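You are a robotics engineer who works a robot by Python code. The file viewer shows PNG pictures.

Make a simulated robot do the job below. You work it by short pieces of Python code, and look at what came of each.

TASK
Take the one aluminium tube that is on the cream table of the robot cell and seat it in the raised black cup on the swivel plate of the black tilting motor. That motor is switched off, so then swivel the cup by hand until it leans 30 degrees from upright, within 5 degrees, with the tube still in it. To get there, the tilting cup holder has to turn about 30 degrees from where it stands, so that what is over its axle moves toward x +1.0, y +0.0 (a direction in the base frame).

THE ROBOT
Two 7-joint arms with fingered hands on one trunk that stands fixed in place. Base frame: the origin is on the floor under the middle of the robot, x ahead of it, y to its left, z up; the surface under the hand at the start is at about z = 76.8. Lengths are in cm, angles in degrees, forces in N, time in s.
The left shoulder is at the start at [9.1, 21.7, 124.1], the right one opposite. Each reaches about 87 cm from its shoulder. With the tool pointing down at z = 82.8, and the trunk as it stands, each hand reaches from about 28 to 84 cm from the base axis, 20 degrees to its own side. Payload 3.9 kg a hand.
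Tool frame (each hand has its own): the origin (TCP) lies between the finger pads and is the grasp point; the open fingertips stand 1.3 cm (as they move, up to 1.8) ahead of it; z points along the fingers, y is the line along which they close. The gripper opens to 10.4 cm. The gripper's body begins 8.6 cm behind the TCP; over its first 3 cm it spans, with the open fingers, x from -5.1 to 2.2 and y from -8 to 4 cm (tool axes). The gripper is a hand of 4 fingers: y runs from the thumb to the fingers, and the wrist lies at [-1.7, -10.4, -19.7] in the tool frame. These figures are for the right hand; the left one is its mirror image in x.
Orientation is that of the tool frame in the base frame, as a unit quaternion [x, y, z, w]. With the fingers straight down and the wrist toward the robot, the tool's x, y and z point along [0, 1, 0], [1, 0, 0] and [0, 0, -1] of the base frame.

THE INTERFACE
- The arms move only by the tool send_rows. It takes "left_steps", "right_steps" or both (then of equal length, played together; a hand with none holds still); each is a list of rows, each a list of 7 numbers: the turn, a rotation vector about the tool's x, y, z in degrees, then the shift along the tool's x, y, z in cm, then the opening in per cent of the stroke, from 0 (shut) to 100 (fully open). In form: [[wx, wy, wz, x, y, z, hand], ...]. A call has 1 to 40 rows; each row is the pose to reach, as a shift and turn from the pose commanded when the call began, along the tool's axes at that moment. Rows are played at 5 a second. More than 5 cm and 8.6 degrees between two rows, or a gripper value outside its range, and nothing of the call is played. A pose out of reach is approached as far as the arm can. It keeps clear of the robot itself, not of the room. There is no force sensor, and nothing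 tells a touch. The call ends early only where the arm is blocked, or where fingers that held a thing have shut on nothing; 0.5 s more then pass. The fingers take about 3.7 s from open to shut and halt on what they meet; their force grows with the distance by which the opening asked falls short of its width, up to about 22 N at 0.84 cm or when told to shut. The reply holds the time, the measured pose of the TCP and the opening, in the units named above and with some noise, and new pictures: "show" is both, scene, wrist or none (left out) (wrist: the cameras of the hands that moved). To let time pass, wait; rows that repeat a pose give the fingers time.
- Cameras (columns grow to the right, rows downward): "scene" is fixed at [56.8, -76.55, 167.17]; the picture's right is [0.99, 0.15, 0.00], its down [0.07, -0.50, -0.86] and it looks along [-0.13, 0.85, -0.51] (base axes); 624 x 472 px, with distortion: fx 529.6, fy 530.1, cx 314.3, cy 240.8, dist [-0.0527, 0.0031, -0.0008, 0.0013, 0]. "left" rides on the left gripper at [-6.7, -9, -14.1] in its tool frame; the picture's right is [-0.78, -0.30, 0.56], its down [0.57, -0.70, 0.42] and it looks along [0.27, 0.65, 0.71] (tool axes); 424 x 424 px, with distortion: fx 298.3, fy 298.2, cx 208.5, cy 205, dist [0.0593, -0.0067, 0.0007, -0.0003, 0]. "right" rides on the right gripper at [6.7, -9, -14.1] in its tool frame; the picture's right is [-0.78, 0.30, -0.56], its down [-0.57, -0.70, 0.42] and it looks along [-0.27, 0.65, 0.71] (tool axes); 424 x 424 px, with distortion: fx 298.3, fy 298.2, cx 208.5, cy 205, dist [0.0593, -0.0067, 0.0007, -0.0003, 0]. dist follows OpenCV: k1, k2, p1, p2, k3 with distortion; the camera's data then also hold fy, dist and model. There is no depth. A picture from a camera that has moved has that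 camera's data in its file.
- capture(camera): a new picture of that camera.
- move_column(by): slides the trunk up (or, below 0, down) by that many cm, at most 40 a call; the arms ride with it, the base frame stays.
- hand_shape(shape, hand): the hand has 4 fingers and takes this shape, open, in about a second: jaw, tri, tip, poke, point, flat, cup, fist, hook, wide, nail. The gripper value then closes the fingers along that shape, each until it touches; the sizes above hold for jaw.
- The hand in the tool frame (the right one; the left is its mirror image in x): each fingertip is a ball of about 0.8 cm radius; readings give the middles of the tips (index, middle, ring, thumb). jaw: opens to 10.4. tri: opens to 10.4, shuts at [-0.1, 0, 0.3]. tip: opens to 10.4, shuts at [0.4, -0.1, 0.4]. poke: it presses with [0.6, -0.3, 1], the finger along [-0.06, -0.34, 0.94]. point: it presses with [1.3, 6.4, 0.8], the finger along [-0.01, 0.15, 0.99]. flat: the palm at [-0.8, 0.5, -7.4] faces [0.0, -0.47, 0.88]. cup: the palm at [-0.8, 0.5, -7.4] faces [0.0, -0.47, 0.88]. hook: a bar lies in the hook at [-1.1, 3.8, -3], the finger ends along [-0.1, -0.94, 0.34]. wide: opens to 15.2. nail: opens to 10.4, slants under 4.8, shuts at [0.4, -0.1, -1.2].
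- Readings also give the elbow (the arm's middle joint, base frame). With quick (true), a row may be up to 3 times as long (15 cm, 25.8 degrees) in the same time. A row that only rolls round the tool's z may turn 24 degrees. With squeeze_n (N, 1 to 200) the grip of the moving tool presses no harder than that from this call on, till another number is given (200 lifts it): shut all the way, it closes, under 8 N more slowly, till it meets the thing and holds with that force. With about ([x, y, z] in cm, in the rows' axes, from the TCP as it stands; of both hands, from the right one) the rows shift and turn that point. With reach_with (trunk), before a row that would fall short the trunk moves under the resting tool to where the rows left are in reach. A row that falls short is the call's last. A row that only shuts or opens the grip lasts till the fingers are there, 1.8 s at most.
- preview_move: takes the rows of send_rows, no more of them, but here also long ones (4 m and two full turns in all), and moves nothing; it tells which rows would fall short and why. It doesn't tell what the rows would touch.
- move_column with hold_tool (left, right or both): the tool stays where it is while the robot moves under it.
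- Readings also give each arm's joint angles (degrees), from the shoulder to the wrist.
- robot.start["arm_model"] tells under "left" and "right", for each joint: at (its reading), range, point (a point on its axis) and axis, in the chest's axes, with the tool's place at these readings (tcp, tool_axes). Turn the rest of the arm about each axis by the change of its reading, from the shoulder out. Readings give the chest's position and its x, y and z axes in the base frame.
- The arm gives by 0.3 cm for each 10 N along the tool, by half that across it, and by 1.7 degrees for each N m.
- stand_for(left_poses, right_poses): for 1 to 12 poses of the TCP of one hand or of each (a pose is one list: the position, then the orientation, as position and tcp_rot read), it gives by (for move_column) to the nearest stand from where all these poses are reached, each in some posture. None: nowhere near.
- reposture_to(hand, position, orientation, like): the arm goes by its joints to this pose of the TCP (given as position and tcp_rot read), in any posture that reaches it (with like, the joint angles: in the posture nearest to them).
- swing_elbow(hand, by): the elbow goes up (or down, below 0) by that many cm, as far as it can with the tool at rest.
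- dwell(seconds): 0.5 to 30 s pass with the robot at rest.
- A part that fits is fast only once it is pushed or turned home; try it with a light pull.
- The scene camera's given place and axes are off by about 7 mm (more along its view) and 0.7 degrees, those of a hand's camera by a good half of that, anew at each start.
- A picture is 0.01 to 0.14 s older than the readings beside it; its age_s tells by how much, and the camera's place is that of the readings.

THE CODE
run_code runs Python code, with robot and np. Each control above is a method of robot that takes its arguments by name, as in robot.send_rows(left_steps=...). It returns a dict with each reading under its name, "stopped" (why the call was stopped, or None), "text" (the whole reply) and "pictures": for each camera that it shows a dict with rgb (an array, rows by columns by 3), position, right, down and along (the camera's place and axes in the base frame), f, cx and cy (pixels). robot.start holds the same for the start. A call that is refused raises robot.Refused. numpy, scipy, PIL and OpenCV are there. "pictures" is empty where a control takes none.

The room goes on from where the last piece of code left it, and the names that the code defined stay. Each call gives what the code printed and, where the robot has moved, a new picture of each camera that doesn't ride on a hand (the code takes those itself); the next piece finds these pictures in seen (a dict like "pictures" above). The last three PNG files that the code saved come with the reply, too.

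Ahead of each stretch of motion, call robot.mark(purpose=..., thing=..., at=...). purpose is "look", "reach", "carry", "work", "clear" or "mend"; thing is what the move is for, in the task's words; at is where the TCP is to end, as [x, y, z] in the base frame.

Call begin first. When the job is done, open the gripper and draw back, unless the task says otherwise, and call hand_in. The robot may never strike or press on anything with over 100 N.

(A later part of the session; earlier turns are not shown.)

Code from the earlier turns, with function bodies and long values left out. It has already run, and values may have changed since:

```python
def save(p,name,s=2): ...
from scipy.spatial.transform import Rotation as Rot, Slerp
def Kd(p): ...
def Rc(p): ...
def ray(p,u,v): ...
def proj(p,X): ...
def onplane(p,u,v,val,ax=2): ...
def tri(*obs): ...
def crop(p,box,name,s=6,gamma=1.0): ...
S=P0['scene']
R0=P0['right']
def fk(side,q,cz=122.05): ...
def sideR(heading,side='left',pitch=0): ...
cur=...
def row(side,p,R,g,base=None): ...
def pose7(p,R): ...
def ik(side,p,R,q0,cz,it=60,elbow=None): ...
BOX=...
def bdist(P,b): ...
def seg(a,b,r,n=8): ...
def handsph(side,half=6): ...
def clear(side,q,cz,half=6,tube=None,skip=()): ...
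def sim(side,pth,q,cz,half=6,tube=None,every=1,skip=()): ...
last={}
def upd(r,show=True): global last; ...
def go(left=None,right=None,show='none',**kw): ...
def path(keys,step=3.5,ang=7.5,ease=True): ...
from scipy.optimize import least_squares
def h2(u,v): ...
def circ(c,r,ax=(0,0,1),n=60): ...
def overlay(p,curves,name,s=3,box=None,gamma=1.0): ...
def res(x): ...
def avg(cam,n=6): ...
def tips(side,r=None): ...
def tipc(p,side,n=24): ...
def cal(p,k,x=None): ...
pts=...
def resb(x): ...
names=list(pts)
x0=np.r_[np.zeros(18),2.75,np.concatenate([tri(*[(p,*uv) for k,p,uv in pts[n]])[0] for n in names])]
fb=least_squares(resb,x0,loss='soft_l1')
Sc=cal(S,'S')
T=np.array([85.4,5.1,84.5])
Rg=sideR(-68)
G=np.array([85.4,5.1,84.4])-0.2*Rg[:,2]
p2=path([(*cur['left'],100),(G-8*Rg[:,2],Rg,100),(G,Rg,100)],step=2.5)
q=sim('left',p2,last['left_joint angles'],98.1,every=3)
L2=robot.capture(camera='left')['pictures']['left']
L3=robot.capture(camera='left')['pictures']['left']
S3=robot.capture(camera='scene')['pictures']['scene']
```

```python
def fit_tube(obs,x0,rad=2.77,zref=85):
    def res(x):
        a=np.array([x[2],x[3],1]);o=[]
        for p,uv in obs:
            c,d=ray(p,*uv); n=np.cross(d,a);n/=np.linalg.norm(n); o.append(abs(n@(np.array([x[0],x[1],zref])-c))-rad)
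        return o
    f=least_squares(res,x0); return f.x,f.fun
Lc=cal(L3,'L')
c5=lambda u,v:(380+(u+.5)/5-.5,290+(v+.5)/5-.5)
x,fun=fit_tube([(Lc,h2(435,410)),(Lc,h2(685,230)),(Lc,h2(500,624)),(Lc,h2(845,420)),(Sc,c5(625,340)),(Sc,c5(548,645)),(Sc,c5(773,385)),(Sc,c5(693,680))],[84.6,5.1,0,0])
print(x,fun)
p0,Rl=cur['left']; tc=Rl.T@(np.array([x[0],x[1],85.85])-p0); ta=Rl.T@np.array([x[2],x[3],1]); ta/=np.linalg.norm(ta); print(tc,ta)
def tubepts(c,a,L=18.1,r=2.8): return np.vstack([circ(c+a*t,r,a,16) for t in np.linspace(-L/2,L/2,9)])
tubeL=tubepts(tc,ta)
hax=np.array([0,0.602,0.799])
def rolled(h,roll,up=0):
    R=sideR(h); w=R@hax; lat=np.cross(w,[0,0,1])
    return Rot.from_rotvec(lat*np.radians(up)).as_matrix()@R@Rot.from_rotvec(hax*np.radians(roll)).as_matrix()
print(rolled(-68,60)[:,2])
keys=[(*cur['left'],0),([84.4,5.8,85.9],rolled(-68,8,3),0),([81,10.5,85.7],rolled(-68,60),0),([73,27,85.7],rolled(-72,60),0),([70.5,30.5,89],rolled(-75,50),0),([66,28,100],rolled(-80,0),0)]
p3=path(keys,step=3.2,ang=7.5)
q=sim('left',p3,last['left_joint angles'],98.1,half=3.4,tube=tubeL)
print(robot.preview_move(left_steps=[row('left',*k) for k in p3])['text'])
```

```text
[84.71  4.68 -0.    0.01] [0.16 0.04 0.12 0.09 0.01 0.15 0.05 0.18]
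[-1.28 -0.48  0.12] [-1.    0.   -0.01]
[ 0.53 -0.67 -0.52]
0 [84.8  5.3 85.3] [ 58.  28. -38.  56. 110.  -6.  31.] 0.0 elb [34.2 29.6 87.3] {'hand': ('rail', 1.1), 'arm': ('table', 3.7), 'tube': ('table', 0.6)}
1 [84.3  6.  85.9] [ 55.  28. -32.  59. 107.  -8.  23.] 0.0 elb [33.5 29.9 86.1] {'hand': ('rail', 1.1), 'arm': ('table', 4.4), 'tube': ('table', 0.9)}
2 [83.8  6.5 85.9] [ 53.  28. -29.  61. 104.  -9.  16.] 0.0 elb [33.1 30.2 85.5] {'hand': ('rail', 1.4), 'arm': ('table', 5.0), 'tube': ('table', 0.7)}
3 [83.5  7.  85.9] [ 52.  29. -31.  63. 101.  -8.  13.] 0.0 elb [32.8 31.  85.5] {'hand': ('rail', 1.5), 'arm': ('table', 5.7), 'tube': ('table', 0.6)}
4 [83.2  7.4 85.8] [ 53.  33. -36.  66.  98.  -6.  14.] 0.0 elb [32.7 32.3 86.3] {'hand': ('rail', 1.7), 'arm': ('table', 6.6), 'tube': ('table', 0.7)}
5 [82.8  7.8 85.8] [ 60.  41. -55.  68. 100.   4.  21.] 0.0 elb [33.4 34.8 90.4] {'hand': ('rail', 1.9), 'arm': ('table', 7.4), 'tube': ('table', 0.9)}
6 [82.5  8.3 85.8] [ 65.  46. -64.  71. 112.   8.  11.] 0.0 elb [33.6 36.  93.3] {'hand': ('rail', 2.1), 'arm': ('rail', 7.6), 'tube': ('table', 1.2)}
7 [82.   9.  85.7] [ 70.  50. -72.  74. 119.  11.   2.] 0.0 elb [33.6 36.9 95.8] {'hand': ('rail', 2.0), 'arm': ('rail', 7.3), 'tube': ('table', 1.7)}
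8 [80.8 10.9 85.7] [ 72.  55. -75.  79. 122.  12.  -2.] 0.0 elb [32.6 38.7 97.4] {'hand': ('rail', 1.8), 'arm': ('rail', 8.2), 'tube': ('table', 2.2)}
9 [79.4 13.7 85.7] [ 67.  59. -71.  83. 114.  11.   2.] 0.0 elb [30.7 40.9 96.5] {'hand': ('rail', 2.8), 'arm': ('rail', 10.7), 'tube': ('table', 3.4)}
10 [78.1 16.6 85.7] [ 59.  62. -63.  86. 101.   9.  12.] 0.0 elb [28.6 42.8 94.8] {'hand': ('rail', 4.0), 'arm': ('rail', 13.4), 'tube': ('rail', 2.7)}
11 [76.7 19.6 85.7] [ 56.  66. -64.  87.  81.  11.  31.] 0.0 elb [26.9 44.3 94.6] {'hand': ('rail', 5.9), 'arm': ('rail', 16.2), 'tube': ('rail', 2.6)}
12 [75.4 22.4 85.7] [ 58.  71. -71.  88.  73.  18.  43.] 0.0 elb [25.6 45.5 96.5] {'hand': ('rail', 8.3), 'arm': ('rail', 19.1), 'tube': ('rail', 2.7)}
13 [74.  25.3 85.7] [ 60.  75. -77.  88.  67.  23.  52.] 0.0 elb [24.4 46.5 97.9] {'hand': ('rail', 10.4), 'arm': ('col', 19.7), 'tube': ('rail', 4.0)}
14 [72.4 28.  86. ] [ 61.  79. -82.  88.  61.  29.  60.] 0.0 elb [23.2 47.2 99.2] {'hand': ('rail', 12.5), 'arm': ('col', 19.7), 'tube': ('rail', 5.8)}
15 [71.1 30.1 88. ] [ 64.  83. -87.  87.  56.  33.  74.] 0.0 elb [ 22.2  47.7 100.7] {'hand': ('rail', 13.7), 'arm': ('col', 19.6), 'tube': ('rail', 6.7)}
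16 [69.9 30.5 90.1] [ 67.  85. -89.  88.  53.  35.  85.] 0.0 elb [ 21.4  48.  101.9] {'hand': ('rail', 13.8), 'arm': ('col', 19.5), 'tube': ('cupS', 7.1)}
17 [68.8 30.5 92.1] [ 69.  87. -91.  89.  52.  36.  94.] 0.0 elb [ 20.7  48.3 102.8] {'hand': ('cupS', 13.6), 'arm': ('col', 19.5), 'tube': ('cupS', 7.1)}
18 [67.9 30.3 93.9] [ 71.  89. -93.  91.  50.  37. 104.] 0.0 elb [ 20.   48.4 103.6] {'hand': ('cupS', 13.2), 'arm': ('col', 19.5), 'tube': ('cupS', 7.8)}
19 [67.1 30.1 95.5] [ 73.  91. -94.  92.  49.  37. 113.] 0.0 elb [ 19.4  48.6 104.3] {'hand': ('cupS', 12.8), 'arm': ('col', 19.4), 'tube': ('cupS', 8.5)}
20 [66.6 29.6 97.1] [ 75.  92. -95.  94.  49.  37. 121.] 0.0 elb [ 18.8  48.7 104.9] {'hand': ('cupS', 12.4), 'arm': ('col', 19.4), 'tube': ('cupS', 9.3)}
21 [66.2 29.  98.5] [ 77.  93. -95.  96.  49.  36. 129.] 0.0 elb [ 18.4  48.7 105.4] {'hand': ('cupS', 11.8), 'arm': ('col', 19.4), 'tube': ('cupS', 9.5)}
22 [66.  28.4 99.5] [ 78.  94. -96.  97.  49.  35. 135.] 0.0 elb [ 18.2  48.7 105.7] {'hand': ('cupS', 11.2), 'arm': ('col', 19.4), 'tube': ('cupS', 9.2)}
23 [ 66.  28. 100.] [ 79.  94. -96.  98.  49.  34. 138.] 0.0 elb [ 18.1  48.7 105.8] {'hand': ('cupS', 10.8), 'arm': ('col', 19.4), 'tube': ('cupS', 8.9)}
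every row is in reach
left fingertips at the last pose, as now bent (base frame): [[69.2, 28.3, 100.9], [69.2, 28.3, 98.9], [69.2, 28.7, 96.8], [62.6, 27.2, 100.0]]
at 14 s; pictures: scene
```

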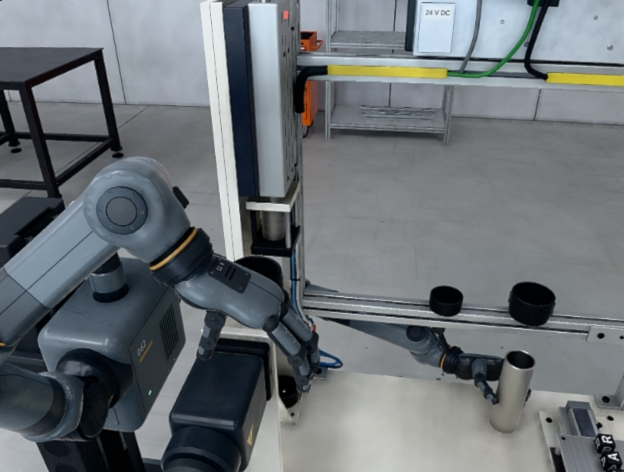

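```python
keys=[(*cur['left'],0),([84.2,5.8,86.2],rolled(-71,7,4),0),([79.5,10.5,85.9],rolled(-84,60),0),([72,28,85.8],rolled(-88,60),0),([69.5,31,89],rolled(-90,50),0),([65,29,100],rolled(-95,0),0)]
p3=path(keys,step=3.2,ang=7.5)
q=sim('left',p3,last['left_joint angles'],98.1,half=3.4,tube=tubeL)
print(robot.preview_move(left_steps=[row('left',*k) for k in p3])['text'])
```

```text
0 [84.7  5.3 85.5] [ 56.  25. -30.  55. 108. -11.  26.] 0.0 elb [34.  28.7 86.4] {'hand': ('rail', 1.1), 'arm': ('table', 3.9), 'tube': ('table', 0.7)}
1 [84.   6.  86.2] [ 54.  22. -19.  54. 109. -19.  11.] 0.0 elb [33.6 27.9 85.2] {'hand': ('rail', 1.3), 'arm': ('table', 4.8), 'tube': ('table', 1.2)}
2 [83.4  6.5 86.2] [ 53.  21. -13.  53. 110. -25.  -2.] 0.0 elb [33.4 27.5 84.8] {'hand': ('rail', 2.1), 'arm': ('table', 5.5), 'tube': ('table', 1.0)}
3 [82.9  6.9 86.2] [ 53.  21. -10.  52. 110. -29. -10.] 0.0 elb [33.4 27.6 84.8] {'hand': ('rail', 2.5), 'arm': ('table', 6.5), 'tube': ('table', 0.9)}
4 [82.5  7.3 86.1] [ 53.  21.  -9.  53. 109. -32. -16.] 0.0 elb [33.4 28.  84.9] {'hand': ('rail', 2.7), 'arm': ('table', 7.6), 'tube': ('table', 1.0)}
5 [82.1  7.7 86.1] [ 53.  22. -10.  54. 108. -34. -20.] 0.0 elb [33.3 28.5 85. ] {'hand': ('rail', 2.8), 'arm': ('post', 8.3), 'tube': ('table', 1.1)}
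6 [81.6  8.1 86. ] [ 52.  24. -10.  56. 106. -35. -24.] 0.0 elb [33.2 29.2 85.1] {'hand': ('rail', 2.7), 'arm': ('post', 9.0), 'tube': ('table', 1.4)}
7 [81.1  8.7 86. ] [ 52.  26. -12.  59. 104. -36. -27.] 0.0 elb [32.9 30.1 85.1] {'hand': ('rail', 2.2), 'arm': ('post', 9.8), 'tube': ('table', 1.7)}
8 [80.2  9.6 85.9] [ 50.  28. -13.  63. 102. -37. -29.] 0.0 elb [32.4 31.4 85. ] {'hand': ('rail', 1.7), 'arm': ('rail', 10.6), 'tube': ('table', 2.2)}
9 [78.6 12.2 85.9] [ 47.  31. -12.  67. 103. -40. -29.] 0.0 elb [31.2 33.4 84.5] {'hand': ('rail', 2.2), 'arm': ('rail', 12.8), 'tube': ('table', 2.4)}
10 [77.4 15.1 85.9] [ 45.  34. -10.  68. 106. -43. -31.] 0.0 elb [30.2 34.9 84.2] {'hand': ('rail', 3.1), 'arm': ('post', 15.0), 'tube': ('rail', 2.6)}
11 [76.3 18.  85.8] [ 43.  36.  -7.  69. 108. -47. -32.] 0.0 elb [29.2 36.2 84. ] {'hand': ('rail', 4.4), 'arm': ('table', 16.6), 'tube': ('rail', 2.5)}
12 [75.3 20.9 85.8] [ 41.  38.  -4.  69. 110. -50. -33.] 0.0 elb [28.4 37.4 84. ] {'hand': ('rail', 6.6), 'arm': ('table', 17.6), 'tube': ('rail', 2.6)}
13 [74.1 23.8 85.8] [ 40.  40.  -2.  68. 112. -54. -35.] 0.0 elb [27.6 38.4 84.1] {'hand': ('rail', 8.8), 'arm': ('table', 18.4), 'tube': ('rail', 3.7)}
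14 [72.8 26.6 85.8] [ 38.  42.   1.  67. 115. -58. -36.] 0.0 elb [26.8 39.5 84.3] {'hand': ('rail', 11.0), 'arm': ('table', 19.3), 'tube': ('rail', 5.7)}
15 [71.2 29.1 86.3] [ 37.  45.   3.  67. 117. -62. -36.] 0.0 elb [26.  40.5 84.6] {'hand': ('rail', 12.9), 'arm': ('col', 19.7), 'tube': ('rail', 7.6)}
16 [69.8 30.8 88.4] [ 37.  47.   4.  67. 119. -64. -28.] 0.0 elb [25.5 41.6 85.5] {'hand': ('rail', 13.9), 'arm': ('col', 19.9), 'tube': ('rail', 8.5)}
17 [68.7 31.  90.4] [ 36.  50.   4.  69. 121. -65. -20.] 0.0 elb [24.9 42.4 86. ] {'hand': ('rail', 13.7), 'arm': ('col', 20.0), 'tube': ('rail', 9.0)}
18 [67.7 31.  92.3] [ 36.  52.   4.  71. 123. -65. -11.] 0.0 elb [24.4 43.1 86.5] {'hand': ('cupS', 13.4), 'arm': ('col', 20.1), 'tube': ('cupS', 9.4)}
19 [66.8 30.9 94. ] [ 35.  53.   4.  73. 125. -65.  -2.] 0.0 elb [23.9 43.8 87. ] {'hand': ('cupS', 13.0), 'arm': ('col', 20.2), 'tube': ('cupS', 10.0)}
20 [66.1 30.6 95.6] [ 35.  55.   3.  74. 126. -64.   6.] 0.0 elb [23.5 44.3 87.5] {'hand': ('cupS', 12.7), 'arm': ('col', 20.3), 'tube': ('cupS', 10.5)}
21 [65.5 30.3 97.2] [ 34.  57.   3.  76. 128. -64.  14.] 0.0 elb [23.1 44.8 88. ] {'hand': ('cupS', 12.3), 'arm': ('col', 20.3), 'tube': ('cupS', 10.8)}
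22 [65.2 29.8 98.5] [ 34.  58.   2.  78. 130. -63.  22.] 0.0 elb [22.8 45.2 88.5] {'hand': ('cupS', 11.9), 'arm': ('col', 20.3), 'tube': ('cupS', 10.7)}
23 [65.  29.3 99.5] [ 34.  59.   1.  79. 131. -62.  29.] 0.0 elb [22.6 45.5 88.9] {'hand': ('cupS', 11.5), 'arm': ('col', 20.3), 'tube': ('cupS', 10.4)}
24 [ 65.  29. 100.] [ 34.  60.   0.  79. 131. -61.  32.] 0.0 elb [22.6 45.6 89.1] {'hand': ('cupS', 11.2), 'arm': ('col', 20.3), 'tube': ('cupS', 10.2)}
every row is in reach
left fingertips at the last pose, as now bent (base frame): [[68.1, 28.5, 100.9], [68.1, 28.5, 98.9], [68.2, 28.9, 96.8], [61.5, 29.2, 100.0]]
at 14 s; pictures: scene
```

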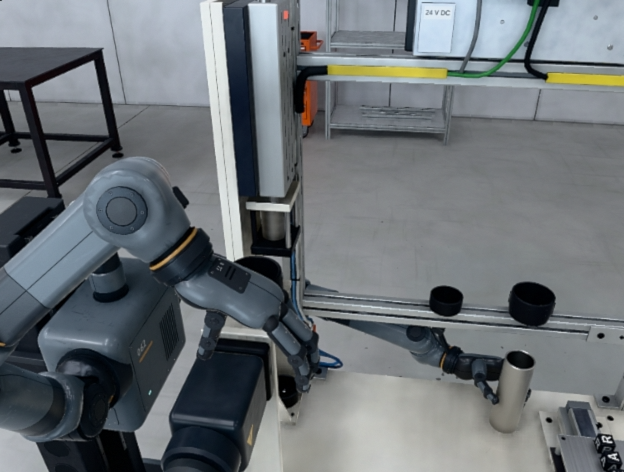

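```python
robot.mark(purpose='carry',thing='aluminium tube',at=[61.,-2.,128.])
r=go(left=p3[:9])
L4=robot.capture(camera='left')['pictures']['left']; S4=robot.capture(camera='scene')['pictures']['scene']
tw=tubeL@cur['left'][1].T+cur['left'][0]
overlay(cal(L4,'L'),[tw],'o1.png',2); overlay(cal(S4,'S'),[tw],'o2.png',5,(380,290,580,450),0.8)
```

```text
time_s: 16.7
left_position: [80.4, 9.71, 85.68]
left_tcp_rot: [0.751, 0.431, -0.069, 0.495]
left_opening: 4.64
left_shape: jaw
left_fingertips: [[-0.93, 3.0, 0.44], [1.13, 2.97, 0.33], [3.25, 2.96, -0.01], [-0.04, -3.74, 0.25]]
left_joint angles: [50.3, 27.5, -12.1, 62.3, 101.7, -37.9, -28.9]
left_elbow: [32.54, 31.36, 84.91]
right_position: [43.88, -33.2, 125.48]
right_tcp_rot: [0.706, 0.708, -0.001, -0.001]
right_opening: 10.37
right_shape: jaw
right_fingertips: [[1.27, 5.89, 0.29], [-1.09, 6.04, 0.31], [-3.43, 5.97, 0.02], [-0.04, -6.05, 0.05]]
right_joint angles: [7.1, 141.0, 35.1, 79.6, 131.7, -91.8, 20.7]
right_elbow: [7.59, -39.07, 121.67]
left joints allow a turn about the tool's z of: [20.0, 0.0]
trunk travel left (down, up): [-43.3, 50.7]
chest position: [0.05, -0.1, 98.1]
chest axes: [[1.0, 0.0, -0.0008], [0.0, 1.0, 0.0002], [0.0008, -0.0002, 1.0]]
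at 17 s; pictures: scene, o1.png, o2.png
```

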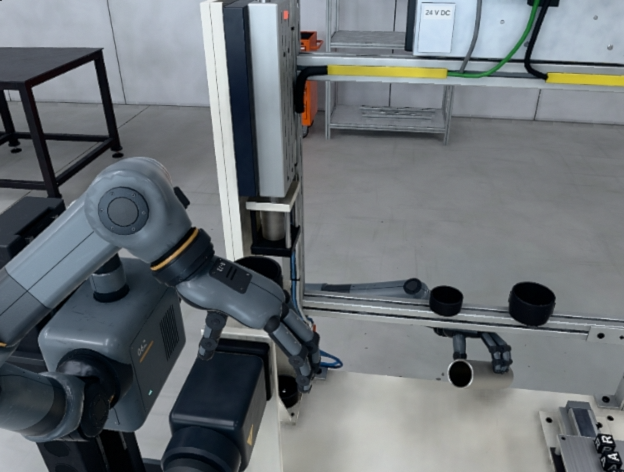

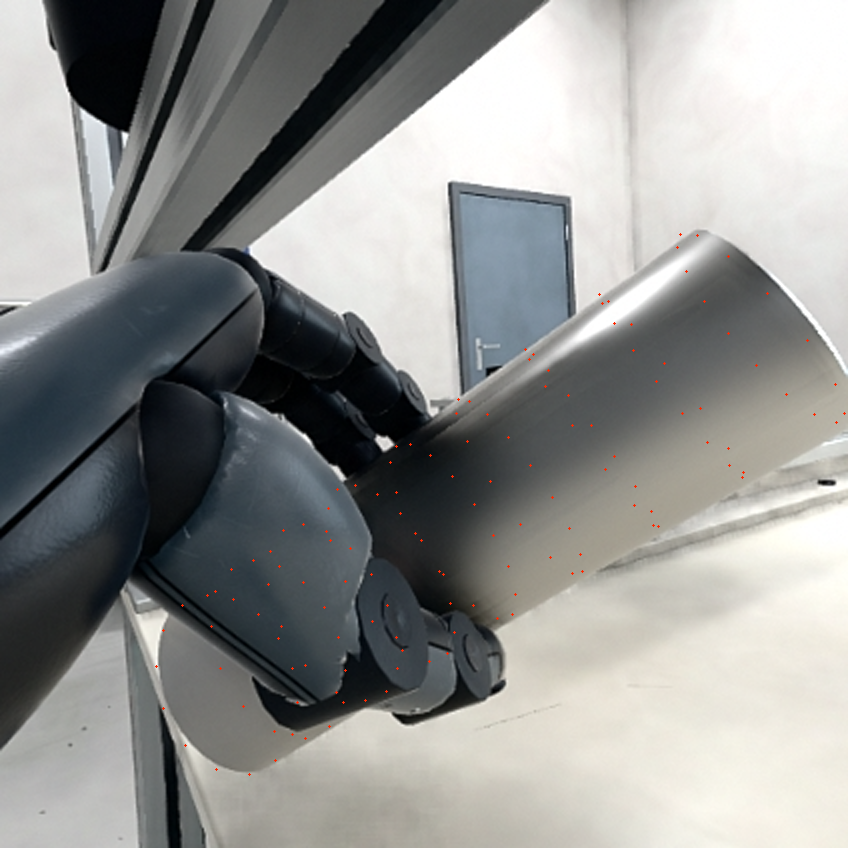

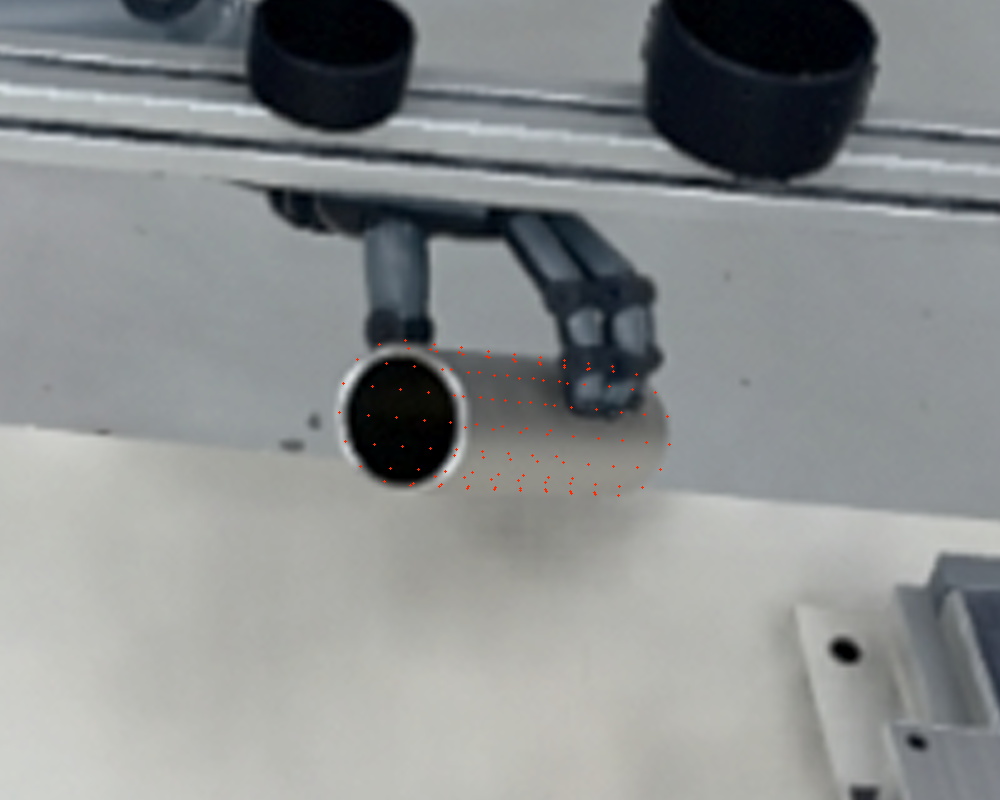

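```python
r=go(left=path([(*cur['left'],0)]+[([78.5,13,85.9],rolled(-84,60),0)]+keys[3:],step=3.2,ang=7.5))
def topR(psi):
    h=np.radians(psi); y=np.array([np.cos(h),np.sin(h),0]); z=np.array([0,0,-1.]); return np.array([np.cross(y,z),y,z]).T
for z in (122.5,123,123.5,124): print(z,onplane(Sc,253.5,271.5,z))
print([onplane(Sc,u,v,120.1) for u,v in [(202,330),(273,336)]])
for up in (24,30):
    cz=98.1+up; print('UP',up)
    pr=path([(cur['right'][0]+[0,0,up],cur['right'][1],100),([60,-5,146],topR(30),100),([61,-2,135.5],topR(30),100)])
    q=sim('right',pr,last['right_joint angles'],cz,every=4)
    pr=path([([61,-2,135.5],topR(30),0),([53,-13,143],topR(38),0),([38.3,-13.3,143],topR(45),0),([38.3,-13.3,135],topR(45),0)])
    q=sim('right',pr,q,cz,every=4,half=3.4)
    pl=path([(cur['left'][0]+[0,0,up],cur['left'][1],0),([61,-2,128],sideR(-100),0)])
    sim('left',pl,last['left_joint angles'],cz,every=4,half=3.4,tube=tubeL)
```

```text
time_s: 20.6
left_position: [64.88, 28.91, 100.2]
left_tcp_rot: [-0.52, -0.478, 0.521, -0.479]
left_opening: 4.59
left_shape: jaw
left_fingertips: [[-0.93, 3.0, 0.44], [1.13, 2.97, 0.33], [3.25, 2.96, -0.01], [-0.04, -3.74, 0.25]]
left_joint angles: [34.1, 60.4, 0.3, 80.3, 131.4, -60.9, 32.4]
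left_elbow: [22.61, 45.77, 89.19]
right_position: [43.84, -33.16, 125.51]
right_tcp_rot: [0.706, 0.708, 0.0, 0.0]
right_opening: 10.37
right_shape: jaw
right_fingertips: [[1.27, 5.89, 0.29], [-1.09, 6.04, 0.31], [-3.43, 5.97, 0.02], [-0.04, -6.05, 0.05]]
right_joint angles: [7.0, 141.1, 35.2, 79.5, 131.7, -91.8, 20.7]
right_elbow: [7.59, -39.07, 121.67]
left joints allow a turn about the tool's z of: [80.0, -90.0]
trunk travel left (down, up): [-43.3, 50.7]
chest position: [0.02, -0.07, 98.07]
chest axes: [[1.0, 0.0, -0.0005], [0.0, 1.0, -0.0002], [0.0005, 0.0002, 1.0]]
122.5 [ 38.12 -12.54 122.5 ]
123 [ 38.34 -13.26 123.  ]
123.5 [ 38.55 -13.97 123.5 ]
124 [ 38.76 -14.69 124.  ]
[array([ 33.64, -23.71, 120.1 ]), array([ 43.34, -23.51, 120.1 ])]
UP 24
0 [ 44.8 -31.7 149.5] [  5. 143.  37.  79. 133. -90.  20.] 0.0 elb [  8.  -38.3 146.3] {'hand': ('col', 20.6), 'arm': ('motor', 21.2)}
4 [ 51.8 -20.  149.1] [-33. 147.  84.  67. 120. -92.  20.] 2.72 elb [ 17.5 -36.5 144.9] {'hand': ('press', 14.5), 'arm': ('motor', 20.4)}
8 [ 58.7  -8.  147.2] [-46. 147.  97.  58. 116. -87.  16.] 18.33 elb [ 20.2 -37.2 142.8] {'hand': ('press', 19.5), 'arm': ('motor', 19.0)}
12 [ 61.   -2.2 136.9] [-53. 147.  95.  74. 112. -73.  24.] 17.37 elb [ 21.8 -37.7 141. ] {'hand': ('press', 12.8), 'arm': ('motor', 17.6)}
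13 [ 61.   -2.  135.5] [-54. 147.  95.  77. 112. -72.  25.] 16.71 elb [ 22.  -37.8 140.7] {'hand': ('press', 12.1), 'arm': ('motor', 17.4)}
0 [ 60.6  -3.4 136.4] [-54. 147.  95.  76. 113. -73.  23.] 15.55 elb [ 21.9 -37.8 140.8] {'hand': ('press', 12.4), 'arm': ('motor', 17.5)}
4 [ 54.5 -12.6 142.8] [-48. 147.  97.  73. 122. -84.   9.] 4.52 elb [ 20.7 -37.3 142.3] {'hand': ('press', 12.4), 'arm': ('motor', 18.6)}
8 [ 41.1 -13.3 143. ] [-42. 134. 102.  98. 130. -87.  16.] 0.0 elb [ 15.6 -42.1 141.3] {'hand': ('press', 6.0), 'arm': ('col', 15.5)}
12 [ 38.3 -13.3 135. ] [-45. 122. 101. 119. 131. -78.  19.] 0.0 elb [ 12.4 -45.8 138.1] {'hand': ('press', 6.0), 'arm': ('col', 15.7)}
0 [ 64.7  27.3 124.4] [ 34.  60.  -0.  83. 131. -59.  34.] 0.0 elb [ 22.3  45.8 113. ] {'hand': ('cupS', 19.3), 'arm': ('col', 20.3), 'tube': ('beam', 13.2)}
4 [ 63.1  14.7 125.9] [ 36.  60. -11. 101. 124. -42.  45.] 0.0 elb [ 23.2  45.3 113.3] {'hand': ('beam', 15.7), 'arm': ('post', 19.1), 'tube': ('beam', 7.7)}
8 [ 61.5   1.9 127.5] [ 50.  60. -31. 110. 109. -24.  64.] 0.0 elb [ 27.3  43.4 116.4] {'hand': ('beam', 7.4), 'arm': ('post', 9.5), 'tube': ('beam', 8.1)}
10 [ 61.  -2. 128.] [ 56.  59. -39. 111. 102. -19.  73.] 0.0 elb [ 28.9  42.3 118. ] {'hand': ('beam', 6.5), 'arm': ('post', 6.9), 'tube': ('beam', 10.8)}
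UP 30
0 [ 44.7 -31.7 155.5] [  5. 143.  37.  79. 133. -90.  20.] 0.0 elb [  8.  -38.4 152.3] {'hand': ('col', 22.0), 'arm': ('mount', 22.3)}
4 [ 51.5 -20.6 154.3] [-29. 147.  76.  70. 124. -90.  20.] 1.26 elb [ 16.5 -36.4 151.4] {'hand': ('press', 14.8), 'arm': ('press', 23.0)}
8 [ 57.9  -9.5 150. ] [-48. 147.  96.  67. 116. -84.  18.] 12.65 elb [ 20.6 -37.3 148.4] {'hand': ('press', 15.9), 'arm': ('motor', 22.4)}
12 [ 60.9  -2.7 139.5] [-56. 147.  94.  80. 110. -70.  26.] 14.78 elb [ 22.4 -37.9 146.3] {'hand': ('press', 11.0), 'arm': ('press', 18.4)}
14 [ 61.   -2.  135.5] [-59. 147.  93.  85. 107. -66.  30.] 13.75 elb [ 23.  -38.2 145.4] {'hand': ('press', 9.7), 'arm': ('press', 16.8)}
0 [ 60.6  -3.4 136.4] [-59. 147.  94.  85. 109. -67.  27.] 12.28 elb [ 22.9 -38.2 145.6] {'hand': ('press', 9.7), 'arm': ('press', 16.9)}
4 [ 54.5 -12.6 142.8] [-54. 145.  97.  87. 119. -77.  13.] 0.0 elb [ 21.4 -38.5 146.7] {'hand': ('press', 8.3), 'arm': ('press', 14.5)}
8 [ 41.1 -13.3 143. ] [-49. 127. 103. 111. 128. -80.  18.] 0.0 elb [ 14.5 -44.5 145. ] {'hand': ('press', 6.0), 'arm': ('col', 15.5)}
12 [ 38.3 -13.3 135. ] [-52. 117. 101. 129. 126. -70.  20.] 0.0 elb [ 11.2 -47.2 142.2] {'hand': ('press', 6.0), 'arm': ('col', 15.7)}
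0 [ 64.7  27.3 130.1] [ 33.  60.  -0.  83. 131. -59.  33.] 0.0 elb [ 22.2  45.7 118.9] {'hand': ('beam', 16.1), 'arm': ('col', 20.3), 'tube': ('beam', 10.0)}
4 [ 63.1  14.7 129.2] [ 33.  59. -11. 100. 125. -41.  42.] 0.0 elb [ 22.7  45.  117.9] {'hand': ('beam', 12.5), 'arm': ('post', 19.0), 'tube': ('beam', 4.4)}
8 [ 61.5   1.9 128.3] [ 44.  57. -30. 109. 111. -24.  57.] 0.0 elb [ 26.3  43.  119.3] {'hand': ('beam', 6.7), 'arm': ('post', 9.3), 'tube': ('beam', 7.6)}
10 [ 61.  -2. 128.] [ 49.  56. -39. 110. 104. -17.  64.] 0.0 elb [ 27.9  42.1 120.5] {'hand': ('beam', 6.5), 'arm': ('post', 6.8), 'tube': ('beam', 10.8)}
at 21 s; pictures: scene
```

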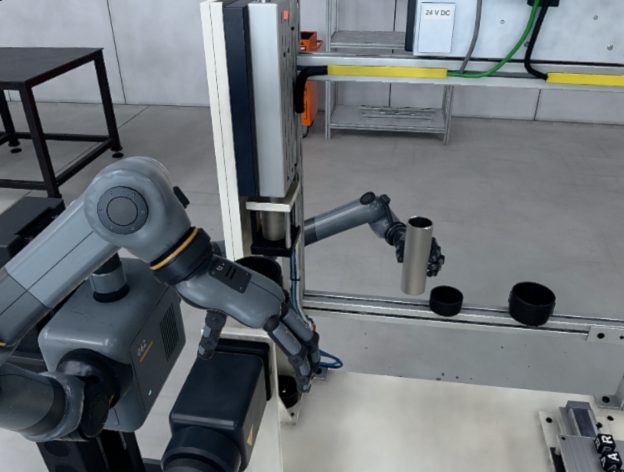

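```python
cz=98.1+26; qR=np.array(last['right_joint angles'])
rng_=np.random.default_rng(0)
for tgt,psi in [([60,-8,146],30),([56,-16,148],20)]:
  print(tgt)
  for el in [(25,-35,145),(25,-45,135),(25,-45,125),(30,-40,115),(30,-25,150)]:
    q,e=ik('right',tgt,topR(psi),[92,60,-25,64,70,-100,10],cz,200,elbow=el)
    q,e=ik('right',tgt,topR(psi),q,cz)
    qs=[qR+(q-qR)*t for t in np.linspace(0,1,15)]; ps=np.array([fk('right',a,cz)[0] for a in qs])
    d=ps[-1]-ps[0]; d/=np.linalg.norm(d); dev=np.linalg.norm(np.cross(ps-ps[0],d),axis=1).max()
    cl=min((v for a in qs for v in clear('right',a,cz).values()),key=lambda v:v[1])
    print(q.round(0),round(e,2),fk('right',q,cz)[2][3].round(0),'dev',round(dev,1),'zmin',ps[:,2].min().round(1),'mid',ps[7].round(0),'len',np.linalg.norm(np.diff(ps,axis=0),axis=1).sum().round(0),cl)
```

```text
[60, -8, 146]
[128.  56. -79.  71. 113. -84.  19.] 0.0 [ 28. -32. 147.] dev 16.7 zmin 141.3 mid [ 53. -44. 142.] len 67.0 ('press', 4.5)
[116.  52. -58.  71.  99. -92.  22.] 0.0 [ 31. -32. 143.] dev 17.3 zmin 141.2 mid [ 51. -46. 142.] len 68.0 ('press', 4.5)
[109.  47. -44.  71.  88. -99.  22.] 0.0 [ 33. -31. 140.] dev 18.0 zmin 140.6 mid [ 51. -47. 142.] len 70.0 ('press', 4.5)
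[ 102.   37.  -26.   70.   71. -110.   20.] 0.0 [ 35. -27. 137.] dev 19.6 zmin 139.4 mid [ 51. -49. 141.] len 75.0 ('press', 4.5)
[136.  56. -93.  70. 123. -78.  16.] 0.0 [ 25. -31. 149.] dev 16.7 zmin 141.0 mid [ 54. -43. 142.] len 66.0 ('press', 4.5)
[56, -16, 148]
[124.  68. -70.  81. 107. -93.  28.] 0.0 [ 25. -37. 145.] dev 13.8 zmin 143.3 mid [ 48. -45. 144.] len 55.0 ('press', 8.4)
[ 112.   63.  -50.   81.   96. -101.   29.] 0.0 [ 28. -37. 142.] dev 14.1 zmin 143.1 mid [ 47. -46. 144.] len 56.0 ('press', 8.4)
[ 104.   56.  -36.   81.   86. -109.   30.] 0.0 [ 31. -35. 139.] dev 14.8 zmin 142.5 mid [ 47. -47. 144.] len 58.0 ('press', 8.4)
[ 100.   50.  -26.   80.   77. -115.   28.] 0.01 [ 33. -33. 138.] dev 15.7 zmin 141.8 mid [ 47. -48. 143.] len 60.0 ('press', 8.4)
[125.  68. -71.  81. 107. -92.  27.] 0.0 [ 25. -37. 145.] dev 13.8 zmin 143.3 mid [ 48. -45. 144.] len 55.0 ('press', 8.4)
at 21 s; pictures: none, as the robot has not moved
```

```python
AX=np.array([38.4,-13.3,114.7])
def swv(p,R,a,ax=None):
    ax=AX if ax is None else ax
    M=Rot.from_euler('y',a,degrees=True).as_matrix(); return ax+M@(np.array(p)-ax),M@R
for up,h in ((22,90),(27,90)):
    cz=98.1+up; print('UP',up,h)
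    Rh=sideR(h,'right'); H=np.array([56,-4,136.])
    pr=path([(cur['right'][0]+[0,0,up],cur['right'][1],100),(H-9*Rh[:,2],Rh,100),(H,Rh,100)])
    q=sim('right',pr,last['right_joint angles'],cz,every=3)
    Ri=sideR(105,'right')
    pr=path([(H,Rh,0),([52,-11,141.5],sideR(95,'right'),0),([38.3,-13.3,142],Ri,0),([38.3,-13.3,135],Ri,0)])
    q=sim('right',pr,q,cz,every=4,half=3.4)
    Rs_=sideR(105,'right',32); c=[38.4,-13.3,121.5]
    pr=path([([38.3,-13.3,135],Ri,0),(c,Rs_,0)])+[(*swv(c,Rs_,a),0) for a in (10,20,30)]
    q=sim('right',pr,q,cz,every=2,half=5,skip=('cup',))
    pl=path([(cur['left'][0]+[0,0,up],cur['left'][1],0),([56.5,-4,128],sideR(-112),0)])
    sim('left',pl,last['left_joint angles'],cz,every=6,half=3.4,tube=tubeL)
```

```text
UP 22 90
0 [ 44.3 -33.1 147.1] [  7. 140.  35.  79. 133. -91.  22.] 0.0 elb [  7.7 -39.7 143.4] {'hand': ('col', 22.6), 'arm': ('motor', 21.0)}
3 [ 47.1 -32.2 144.4] [  4. 131.  35.  81. 141. -83.  29.] 0.0 elb [  8.6 -42.9 140.6] {'hand': ('motor', 23.2), 'arm': ('motor', 21.0)}
6 [ 50.  -30.  141.6] [  2. 121.  34.  87. 149. -70.  36.] 0.0 elb [  9.2 -46.1 136.7] {'hand': ('cup', 20.4), 'arm': ('motor', 20.9)}
9 [ 52.9 -26.  138.9] [ -3. 114.  33.  95. 160. -52.  38.] 0.0 elb [  9.7 -48.  133.4] {'hand': ('cup', 16.5), 'arm': ('motor', 16.3)}
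12 [ 55.6 -18.  136.4] [-66. 116.  91. 101. 164. -30.  30.] 4.66 elb [ 11.9 -47.9 132.5] {'hand': ('cup', 13.6), 'arm': ('motor', 11.9)}
15 [ 56.  -8. 136.] [-66. 125.  95. 110. 164. -13.  39.] 5.63 elb [ 15.5 -46.  133.9] {'hand': ('press', 6.3), 'arm': ('motor', 12.1)}
17 [ 56.  -4. 136.] [-65. 130.  89. 111. 164.  -6.  46.] 0.0 elb [ 17.7 -44.6 134.4] {'hand': ('press', 6.2), 'arm': ('cup', 8.1)}
0 [ 55.7  -5.2 137. ] [-66. 128.  91. 110. 164. -10.  46.] 0.01 elb [ 17.  -45.1 134.1] {'hand': ('press', 8.7), 'arm': ('cup', 9.6)}
4 [ 48.  -12.  141.7] [-66. 113. 100. 111. 164. -30.  41.] 4.04 elb [ 10.2 -48.3 132.4] {'hand': ('press', 10.4), 'arm': ('motor', 14.4)}
8 [ 38.3 -13.3 138.9] [-14.  89.  55. 131. 160. -38.  57.] 0.0 elb [  6.5 -51.3 121.8] {'hand': ('press', 9.1), 'arm': ('motor', 10.6)}
10 [ 38.3 -13.3 135. ] [-17.  85.  53. 135. 158. -37.  53.] 0.0 elb [  5.6 -51.3 119.7] {'hand': ('cup', 6.2), 'arm': ('motor', 7.6)}
0 [ 38.3 -13.3 133.5] [-18.  85.  53. 135. 156. -39.  52.] 0.0 elb [  5.4 -51.3 119.8] {'hand': ('mount', 8.3), 'arm': ('motor', 7.5)}
2 [ 38.4 -13.3 128. ] [-23.  86.  54. 138. 148. -43.  48.] 0.0 elb [  4.6 -51.3 120.6] {'hand': ('mount', 4.9), 'arm': ('motor', 6.9)}
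4 [ 38.4 -13.3 122.7] [-28.  88.  55. 141. 137. -44.  46.] 0.0 elb [  4.1 -51.2 121.7] {'hand': ('mount', 1.7), 'arm': ('motor', 6.1)}
6 [ 39.6 -13.3 121.4] [-27.  96.  52. 136. 142. -48.  49.] 0.0 elb [  6.2 -50.9 125.1] {'hand': ('mount', 0.3), 'arm': ('motor', 6.3)}
8 [ 41.8 -13.3 120.6] [-25. 113.  44. 121. 161. -54.  47.] 0.0 elb [ 10.2 -48.4 132.3] {'hand': ('mount', -0.0), 'arm': ('motor', 6.9)}
0 [ 64.5  27.4 122.5] [ 34.  60.  -0.  83. 131. -59.  34.] 0.0 elb [ 22.3  45.8 111. ] {'hand': ('cupS', 17.7), 'arm': ('col', 20.3), 'tube': ('cupS', 14.2)}
6 [ 59.8   9.  125.7] [ 40.  58. -14. 104. 125. -43.  48.] 0.0 elb [ 24.9  44.3 111.6] {'hand': ('press', 12.4), 'arm': ('post', 15.3), 'tube': ('beam', 8.0)}
11 [ 56.5  -4.  128. ] [ 54.  52. -29. 109. 116. -33.  60.] 0.0 elb [ 30.   40.5 113.8] {'hand': ('beam', 6.5), 'arm': ('post', 6.2), 'tube': ('press', 10.3)}
UP 27 90
0 [ 44.3 -33.1 151.9] [  7. 139.  35.  80. 133. -91.  22.] 0.0 elb [  7.6 -39.8 148.3] {'hand': ('col', 23.1), 'arm': ('motor', 21.5)}
3 [ 47.1 -32.2 148. ] [  6. 129.  33.  85. 139. -82.  30.] 0.0 elb [  8.4 -43.8 144.6] {'hand': ('motor', 26.8), 'arm': ('motor', 21.6)}
6 [ 50.1 -30.  144.1] [  6. 116.  31.  93. 144. -69.  38.] 0.0 elb [  9.1 -47.6 139.3] {'hand': ('cup', 22.5), 'arm': ('motor', 21.6)}
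9 [ 53.  -26.  140.1] [  3. 107.  26. 102. 152. -50.  40.] 0.0 elb [  9.7 -49.5 134.9] {'hand': ('cup', 17.5), 'arm': ('motor', 17.7)}
12 [ 55.6 -18.  136.6] [-66. 116.  87. 102. 164. -29.  18.] 8.27 elb [ 11.8 -48.  137.2] {'hand': ('cup', 14.4), 'arm': ('motor', 15.3)}
15 [ 56.  -8. 136.] [-66. 111. 134. 127. 164.  -1. -13.] 51.92 elb [  7.7 -48.4 138.1] {'hand': ('col', 1.1), 'arm': ('col', 18.2)}
17 [ 56.  -4. 136.] [-64. 130.  76. 121. 109.  10.  95.] 0.0 elb [ 17.8 -44.9 138.8] {'hand': ('press', 6.2), 'arm': ('cup', 8.1)}
0 [ 55.7  -5.2 137. ] [-66. 127.  76. 121.  93.  11. 109.] 0.01 elb [ 17.  -45.6 138.3] {'hand': ('press', 8.7), 'arm': ('cup', 9.6)}
4 [ 48.  -12.  141.7] [-49. 111.  56. 121.  29.  28. 170.] 0.0 elb [  9.7 -49.1 135.7] {'hand': ('press', 9.5), 'arm': ('motor', 14.6)}
8 [ 38.3 -13.3 138.9] [-66.  95.  70. 133.  18.  36. 172.] 0.95 elb [  2.2 -50.2 132.5] {'hand': ('press', 9.0), 'arm': ('motor', 13.1)}
10 [ 38.3 -13.3 135. ] [-66.  94.  63. 136.  20.  36. 166.] 0.01 elb [  1.9 -50.3 132. ] {'hand': ('cup', 6.2), 'arm': ('motor', 9.1)}
0 [ 38.3 -13.3 133.5] [-66.  94.  62. 135.  15.  36. 167.] 0.01 elb [  1.9 -50.3 131.9] {'hand': ('mount', 8.3), 'arm': ('motor', 8.9)}
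2 [ 38.4 -13.3 128. ] [-66.  95.  59. 133.  -2.  36. 170.] 0.01 elb [  2.2 -50.3 132. ] {'hand': ('mount', 4.9), 'arm': ('motor', 7.8)}
4 [ 38.4 -13.3 122.7] [-66.  96.  58. 132. -17.  34. 172.] 0.87 elb [  2.8 -50.3 132.2] {'hand': ('mount', 2.2), 'arm': ('motor', 6.9)}
6 [ 39.6 -13.3 121.4] [-66. 102.  61. 126. -21.  39. 172.] 5.26 elb [  5.8 -50.  133.7] {'hand': ('mount', 2.6), 'arm': ('motor', 8.2)}
8 [ 41.8 -13.3 120.6] [-44. 115.  35. 116. -13.  50. 172.] 8.57 elb [ 11.3 -48.6 136.3] {'hand': ('mount', 1.1), 'arm': ('motor', 6.9)}
0 [ 64.5  27.4 127.2] [ 33.  60.  -0.  83. 131. -59.  33.] 0.0 elb [ 22.3  45.8 115.9] {'hand': ('beam', 18.4), 'arm': ('col', 20.3), 'tube': ('beam', 11.4)}
6 [ 59.8   9.  127.7] [ 37.  57. -14. 104. 125. -43.  44.] 0.0 elb [ 24.2  44.1 115.1] {'hand': ('beam', 11.7), 'arm': ('post', 15.2), 'tube': ('beam', 6.0)}
11 [ 56.5  -4.  128. ] [ 48.  50. -29. 110. 116. -33.  53.] 0.0 elb [ 28.9  40.4 116. ] {'hand': ('beam', 6.5), 'arm': ('post', 6.1), 'tube': ('press', 10.3)}
at 21 s; pictures: none, as the robot has not moved
```

```python
for up,h in ((22,85),(27,85)):
  cz=98.1+up; Rh=sideR(h,'right'); H=np.array([58,-3,136.]); tgt=H-12*Rh[:,2]
  print('UP',up,tgt)
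  for el in [(15,-50,125),(18,-47,115),(20,-42,105)]:
    q,e=ik('right',tgt,Rh,[34,60,0,100,130,-50,30],cz,200,elbow=el)
    q,e=ik('right',tgt,Rh,q,cz)
    qs=[qR+(q-qR)*t for t in np.linspace(0,1,15)]; ps=np.array([fk('right',a,cz)[0] for a in qs])
    d=ps[-1]-ps[0]; d/=np.linalg.norm(d); dev=np.linalg.norm(np.cross(ps-ps[0],d),axis=1).max()
    cl=min((v for a in qs for v in clear('right',a,cz).values()),key=lambda v:v[1])
    print(q.round(0),round(e,2),fk('right',q,cz)[2][3].round(0),'dev',round(dev,1),'zmin',ps[:,2].min().round(1),'mid',ps[7].round(0),'len',np.linalg.norm(np.diff(ps,axis=0),axis=1).sum().round(0),cl)
    if el[2]==115: qq=q
  Ri=sideR(100,'right')
  pr=path([(tgt,Rh,0),(H,Rh,0)])+path([(H,Rh,0),([52,-11,141.5],sideR(92,'right'),0),([38.3,-13.3,142],Ri,0),([38.3,-13.3,135],Ri,0)])
  q=sim('right',pr,qq,cz,every=3,half=3.4)
  Rs_=sideR(105,'right',32); c=[38.4,-13.3,121.5]
  pr=path([([38.3,-13.3,135],Ri,0),(c,Rs_,0)])+[(*swv(c,Rs_,a),0) for a in (10,20,30)]
  q=sim('right',pr,q,cz,every=2,half=5,skip=('cup',))
```

```text
UP 22 [ 56.95 -14.95 136.  ]
[ 39.  94. -13. 121. 123. -17.  77.] 0.0 [ 15. -50. 125.] dev 9.3 zmin 135.9 mid [ 55. -32. 139.] len 33.0 ('motor', 6.0)
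[ 31.  71.   1. 122.  95. -34.  90.] 0.0 [ 19. -48. 115.] dev 13.2 zmin 134.1 mid [ 55. -36. 137.] len 40.0 ('motor', 0.2)
[ 34.  49.   8. 123.  81. -54.  89.] 0.0 [ 24. -43. 107.] dev 15.7 zmin 131.8 mid [ 54. -38. 134.] len 46.0 ('motor', -4.3)
0 [ 57.1 -13.3 136. ] [ 34.  72.  -3. 123.  90. -32.  95.] 0.0 elb [ 19.9 -48.3 115.6] {'hand': ('motor', 10.6), 'arm': ('motor', 0.1)}
3 [ 57.9  -4.3 136. ] [ 48.  63. -21. 124.  62. -32. 117.] 0.0 elb [ 25.7 -44.9 115.3] {'hand': ('cup', 8.2), 'arm': ('motor', -2.4)}
6 [ 56.4  -6.6 138.6] [ 48.  70. -17. 124.  78. -31. 109.] 0.0 elb [ 23.8 -46.6 118. ] {'hand': ('press', 9.8), 'arm': ('motor', 0.5)}
9 [ 48.9 -11.8 141.7] [ 33.  76.  10. 127. 110. -39.  90.] 0.0 elb [ 18.5 -49.2 117.8] {'hand': ('press', 9.2), 'arm': ('motor', 4.8)}
12 [ 38.8 -13.3 142. ] [ 19.  69.  36. 137. 120. -50.  92.] 0.0 elb [ 15.2 -49.5 113.2] {'hand': ('press', 9.4), 'arm': ('motor', 7.4)}
15 [ 38.3 -13.3 135. ] [  5.  61.  38. 144. 118. -49.  84.] 0.8 elb [ 11.3 -48.4 107.9] {'hand': ('cup', 6.4), 'arm': ('motor', 5.2)}
0 [ 38.3 -13.3 133.5] [  4.  62.  38. 144. 120. -50.  80.] 0.42 elb [ 10.9 -48.6 108.3] {'hand': ('mount', 8.3), 'arm': ('motor', 5.2)}
2 [ 38.4 -13.3 128. ] [  2.  64.  37. 144. 120. -58.  69.] 0.18 elb [ 10. -49. 109.] {'hand': ('mount', 4.9), 'arm': ('motor', 4.6)}
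4 [ 38.4 -13.3 122.7] [ -3.  70.  36. 144. 118. -59.  60.] 0.87 elb [  8.4 -50.1 111.6] {'hand': ('mount', 1.8), 'arm': ('motor', 4.3)}
6 [ 39.6 -13.3 121.4] [ -0.  79.  31. 139. 125. -59.  61.] 0.0 elb [  9.4 -51.  116.3] {'hand': ('mount', 0.3), 'arm': ('motor', 4.2)}
8 [ 41.8 -13.3 120.6] [ 17.  90.  10. 128. 138. -64.  66.] 0.0 elb [ 12.7 -50.8 121.8] {'hand': ('mount', -0.0), 'arm': ('motor', 3.8)}
UP 27 [ 56.95 -14.95 136.  ]
[ 26.  86.  -5. 125. 110. -17.  80.] 0.0 [ 15. -50. 125.] dev 11.7 zmin 135.7 mid [ 56. -34. 141.] len 39.0 ('motor', 6.0)
[ 24.  63.   3. 125.  89. -36.  86.] 0.0 [ 19. -47. 115.] dev 15.1 zmin 133.7 mid [ 56. -37. 138.] len 45.0 ('motor', 0.4)
[ 27.  42.   9. 125.  78. -54.  84.] 0.0 [ 22. -41. 108.] dev 17.3 zmin 131.8 mid [ 55. -38. 135.] len 50.0 ('motor', -3.7)
0 [ 57.1 -13.3 136. ] [ 26.  63.  -0. 126.  85. -34.  90.] 0.0 elb [ 19.3 -47.1 115.4] {'hand': ('motor', 10.6), 'arm': ('motor', 0.3)}
3 [ 57.9  -4.3 136. ] [ 38.  55. -18. 126.  57. -34. 110.] 0.0 elb [ 24.9 -43.3 114.5] {'hand': ('cup', 8.2), 'arm': ('motor', -2.6)}
6 [ 56.4  -6.6 138.6] [ 38.  62. -12. 127.  72. -33. 105.] 0.0 elb [ 23.5 -45.5 117.3] {'hand': ('press', 9.8), 'arm': ('motor', 0.3)}
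9 [ 48.9 -11.8 141.7] [ 25.  67.  13. 132. 103. -41.  89.] 0.0 elb [ 18.  -48.4 117.6] {'hand': ('press', 9.2), 'arm': ('motor', 4.8)}
12 [ 38.8 -13.3 142. ] [ 12.  60.  36. 143. 115. -51.  88.] 0.0 elb [ 13.9 -47.9 113.1] {'hand': ('press', 9.4), 'arm': ('motor', 8.0)}
15 [ 38.3 -13.3 135. ] [-12.  67.  42. 144. 130. -39.  68.] 2.42 elb [  5.2 -49.6 115.4] {'hand': ('cup', 6.8), 'arm': ('motor', 7.4)}
0 [ 38.3 -13.3 133.5] [-16.  71.  45. 144. 135. -38.  61.] 1.33 elb [  4.2 -50.3 117.6] {'hand': ('mount', 8.5), 'arm': ('motor', 7.7)}
2 [ 38.4 -13.3 128. ] [-22.  76.  45. 144. 134. -42.  50.] 0.49 elb [  3.4 -50.8 120.6] {'hand': ('mount', 5.0), 'arm': ('motor', 7.1)}
4 [ 38.4 -13.3 122.7] [-30.  84.  48. 144. 131. -41.  43.] 0.9 elb [  3.1 -51.1 124.8] {'hand': ('mount', 1.8), 'arm': ('motor', 6.5)}
6 [ 39.6 -13.3 121.4] [-31.  95.  47. 139. 139. -43.  43.] 0.0 elb [  5.6 -51.  129.5] {'hand': ('mount', 0.3), 'arm': ('motor', 6.9)}
8 [ 41.8 -13.3 120.6] [-26. 115.  38. 123. 163. -49.  39.] 0.0 elb [ 10.7 -48.2 137.6] {'hand': ('mount', -0.0), 'arm': ('motor', 6.9)}
at 21 s; pictures: none, as the robot has not moved
```

```python
for up,h,els in ((25,100,[(20,-48,132),(22,-48,126)]),(30,100,[(20,-48,135),(22,-48,128)])):
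  cz=98.1+up; Rh=sideR(h,'right',38); H=np.array([58,-3,136.]); tgt=H-12*Rh[:,2]
  print('UP',up,tgt)
  for el in els:
    q,e=ik('right',tgt,Rh,[34,60,0,100,130,-50,30],cz,200,elbow=el)
    q,e=ik('right',tgt,Rh,q,cz)
    qs=[qR+(q-qR)*t for t in np.linspace(0,1,15)]; ps=np.array([fk('right',a,cz)[0] for a in qs])
    d=ps[-1]-ps[0]; d/=np.linalg.norm(d); dev=np.linalg.norm(np.cross(ps-ps[0],d),axis=1).max()
    cl=min((v for a in qs for v in clear('right',a,cz).values()),key=lambda v:v[1])
    print(q.round(0),round(e,2),fk('right',q,cz)[2][3].round(0),'dev',round(dev,1),'zmin',ps[:,2].min().round(1),'mid',ps[7].round(0),'len',np.linalg.norm(np.diff(ps,axis=0),axis=1).sum().round(0),cl)
    qq=q
  Ri=sideR(110,'right',38)
  pr=path([(tgt,Rh,0),(H,Rh,0)])+path([(H,Rh,0),([52,-11,141.5],sideR(105,'right',38),0),([38.3,-13.3,142],Ri,0),([38.3,-13.3,135],Ri,0)])
  q=sim('right',pr,qq,cz,every=3,half=3.4)
  Rs_=sideR(110,'right',36); c=[38.4,-13.3,121.5]
  pr=path([([38.3,-13.3,135],Ri,0),(c,Rs_,0)])+[(*swv(c,Rs_,a),0) for a in (10,20,30)]
  q=sim('right',pr,q,cz,every=2,half=5,skip=('cup',))
print('right table edge',[onplane(cal(R0,'R'),*h2(u,v),77) for u,v in [(572,720),(560,840),(640,660),(630,840)]])
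```

```text
UP 25 [ 59.64 -12.31 143.39]
[ 95.  77. -51.  89. 124. -64.  52.] 0.0 [ 25. -43. 136.] dev 12.3 zmin 143.3 mid [ 50. -42. 145.] len 49.0 ('motor', 12.4)
[ 84.  70. -33.  90. 113. -71.  57.] 0.0 [ 28. -43. 132.] dev 12.8 zmin 142.7 mid [ 50. -42. 145.] len 50.0 ('motor', 8.2)
0 [ 59.4 -11.  142.4] [ 83.  70. -33.  93. 112. -69.  58.] 0.0 elb [ 27.8 -42.9 131.6] {'hand': ('press', 15.1), 'arm': ('motor', 7.9)}
3 [ 58.2  -4.  136.8] [ 79.  69. -38. 106. 104. -59.  69.] 0.0 elb [ 28.4 -42.9 129.9] {'hand': ('press', 10.5), 'arm': ('motor', 6.2)}
6 [ 56.4  -6.6 138.6] [ 78.  73. -34. 105. 110. -62.  64.] 0.0 elb [ 26.9 -44.  130.4] {'hand': ('press', 10.2), 'arm': ('motor', 7.2)}
9 [ 48.9 -11.8 141.7] [ 72.  85. -22. 110. 127. -67.  58.] 0.0 elb [ 21.  -47.4 131.3] {'hand': ('press', 9.9), 'arm': ('motor', 12.0)}
12 [ 38.8 -13.3 142. ] [ 53. 113.  -3. 118. 158. -61.  45.] 0.0 elb [  8.4 -48.4 136.1] {'hand': ('press', 8.2), 'arm': ('motor', 20.0)}
15 [ 38.3 -13.3 135. ] [ 77. 121. -37. 130. 164. -53.  34.] 0.02 elb [  4.4 -48.  136.4] {'hand': ('cup', 7.1), 'arm': ('motor', 19.8)}
0 [ 38.3 -13.3 133.5] [ 80. 122. -41. 132. 164. -51.  32.] 0.02 elb [  4.  -48.1 136.2] {'hand': ('press', 7.7), 'arm': ('motor', 18.9)}
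2 [ 38.4 -13.3 128. ] [ 83. 124. -53. 138. 164. -45.  25.] 0.01 elb [  3.1 -48.1 135.6] {'hand': ('press', 7.7), 'arm': ('motor', 14.1)}
4 [ 38.4 -13.3 122.7] [ 81. 125. -60. 142. 164. -39.  17.] 0.01 elb [  3.1 -48.2 135.5] {'hand': ('mount', 2.9), 'arm': ('motor', 8.7)}
6 [ 39.6 -13.3 121.4] [ 77. 118. -60. 137. 160. -44.  25.] 0.0 elb [  6.5 -48.8 135.2] {'hand': ('mount', 1.1), 'arm': ('motor', 7.9)}
8 [ 41.8 -13.3 120.6] [ 75. 106. -60. 126. 156. -56.  42.] 0.0 elb [ 12.6 -49.2 133.6] {'hand': ('mount', 1.0), 'arm': ('motor', 7.2)}
UP 30 [ 59.64 -12.31 143.39]
[ 85.  79. -45.  97. 121. -60.  53.] 0.0 [ 25. -45. 138.] dev 12.9 zmin 143.4 mid [ 51. -41. 148.] len 48.0 ('press', 14.5)
[ 72.  70. -26.  97. 108. -69.  57.] 0.0 [ 27. -44. 133.] dev 13.8 zmin 143.3 mid [ 51. -41. 147.] len 49.0 ('motor', 9.3)
0 [ 59.4 -11.  142.4] [ 71.  70. -26. 100. 107. -67.  59.] 0.0 elb [ 27.5 -44.  132.6] {'hand': ('press', 15.1), 'arm': ('motor', 9.0)}
3 [ 58.2  -4.  136.8] [ 68.  67. -33. 111.  97. -57.  69.] 0.0 elb [ 28.3 -43.5 130.8] {'hand': ('press', 10.5), 'arm': ('motor', 7.0)}
6 [ 56.4  -6.6 138.6] [ 67.  71. -28. 111. 104. -60.  65.] 0.0 elb [ 26.7 -44.8 131.4] {'hand': ('press', 10.2), 'arm': ('motor', 8.2)}
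9 [ 48.9 -11.8 141.7] [ 57.  84. -11. 116. 122. -64.  58.] 0.0 elb [ 20.4 -48.4 132.7] {'hand': ('press', 9.9), 'arm': ('motor', 13.6)}
12 [ 38.8 -13.3 142. ] [ 24.  92.  28. 127. 137. -65.  57.] 0.0 elb [ 12.7 -50.6 132.3] {'hand': ('press', 8.2), 'arm': ('motor', 18.8)}
15 [ 38.3 -13.3 135. ] [ 10.  82.  34. 137. 128. -64.  56.] 0.0 elb [ 11.6 -51.  126.2] {'hand': ('cup', 7.1), 'arm': ('motor', 14.5)}
0 [ 38.3 -13.3 133.5] [  7.  80.  34. 138. 126. -64.  55.] 0.0 elb [ 11.2 -50.9 125.1] {'hand': ('press', 7.7), 'arm': ('motor', 13.7)}
2 [ 38.4 -13.3 128. ] [ -2.  74.  32. 143. 120. -61.  51.] 0.0 elb [  9.  -50.6 121.7] {'hand': ('press', 7.7), 'arm': ('motor', 10.5)}
4 [ 38.4 -13.3 122.7] [-11.  74.  30. 144. 117. -54.  44.] 1.09 elb [  6.2 -50.6 121.4] {'hand': ('mount', 2.8), 'arm': ('motor', 7.1)}
6 [ 39.6 -13.3 121.4] [ -7.  83.  22. 139. 125. -53.  45.] 0.0 elb [  8.2 -51.2 125.4] {'hand': ('mount', 1.1), 'arm': ('motor', 6.7)}
8 [ 41.8 -13.3 120.6] [ 18.  88.  -4. 128. 135. -61.  53.] 0.0 elb [ 13.4 -50.8 128.1] {'hand': ('mount', 1.0), 'arm': ('motor', 6.0)}
right table edge [array([  74.93, -109.06,   77.  ]), array([  57.13, -109.37,   77.  ]), array([  93.85, -125.4 ,   77.  ]), array([  62.56, -124.88,   77.  ])]
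at 21 s; pictures: none, as the robot has not moved
```

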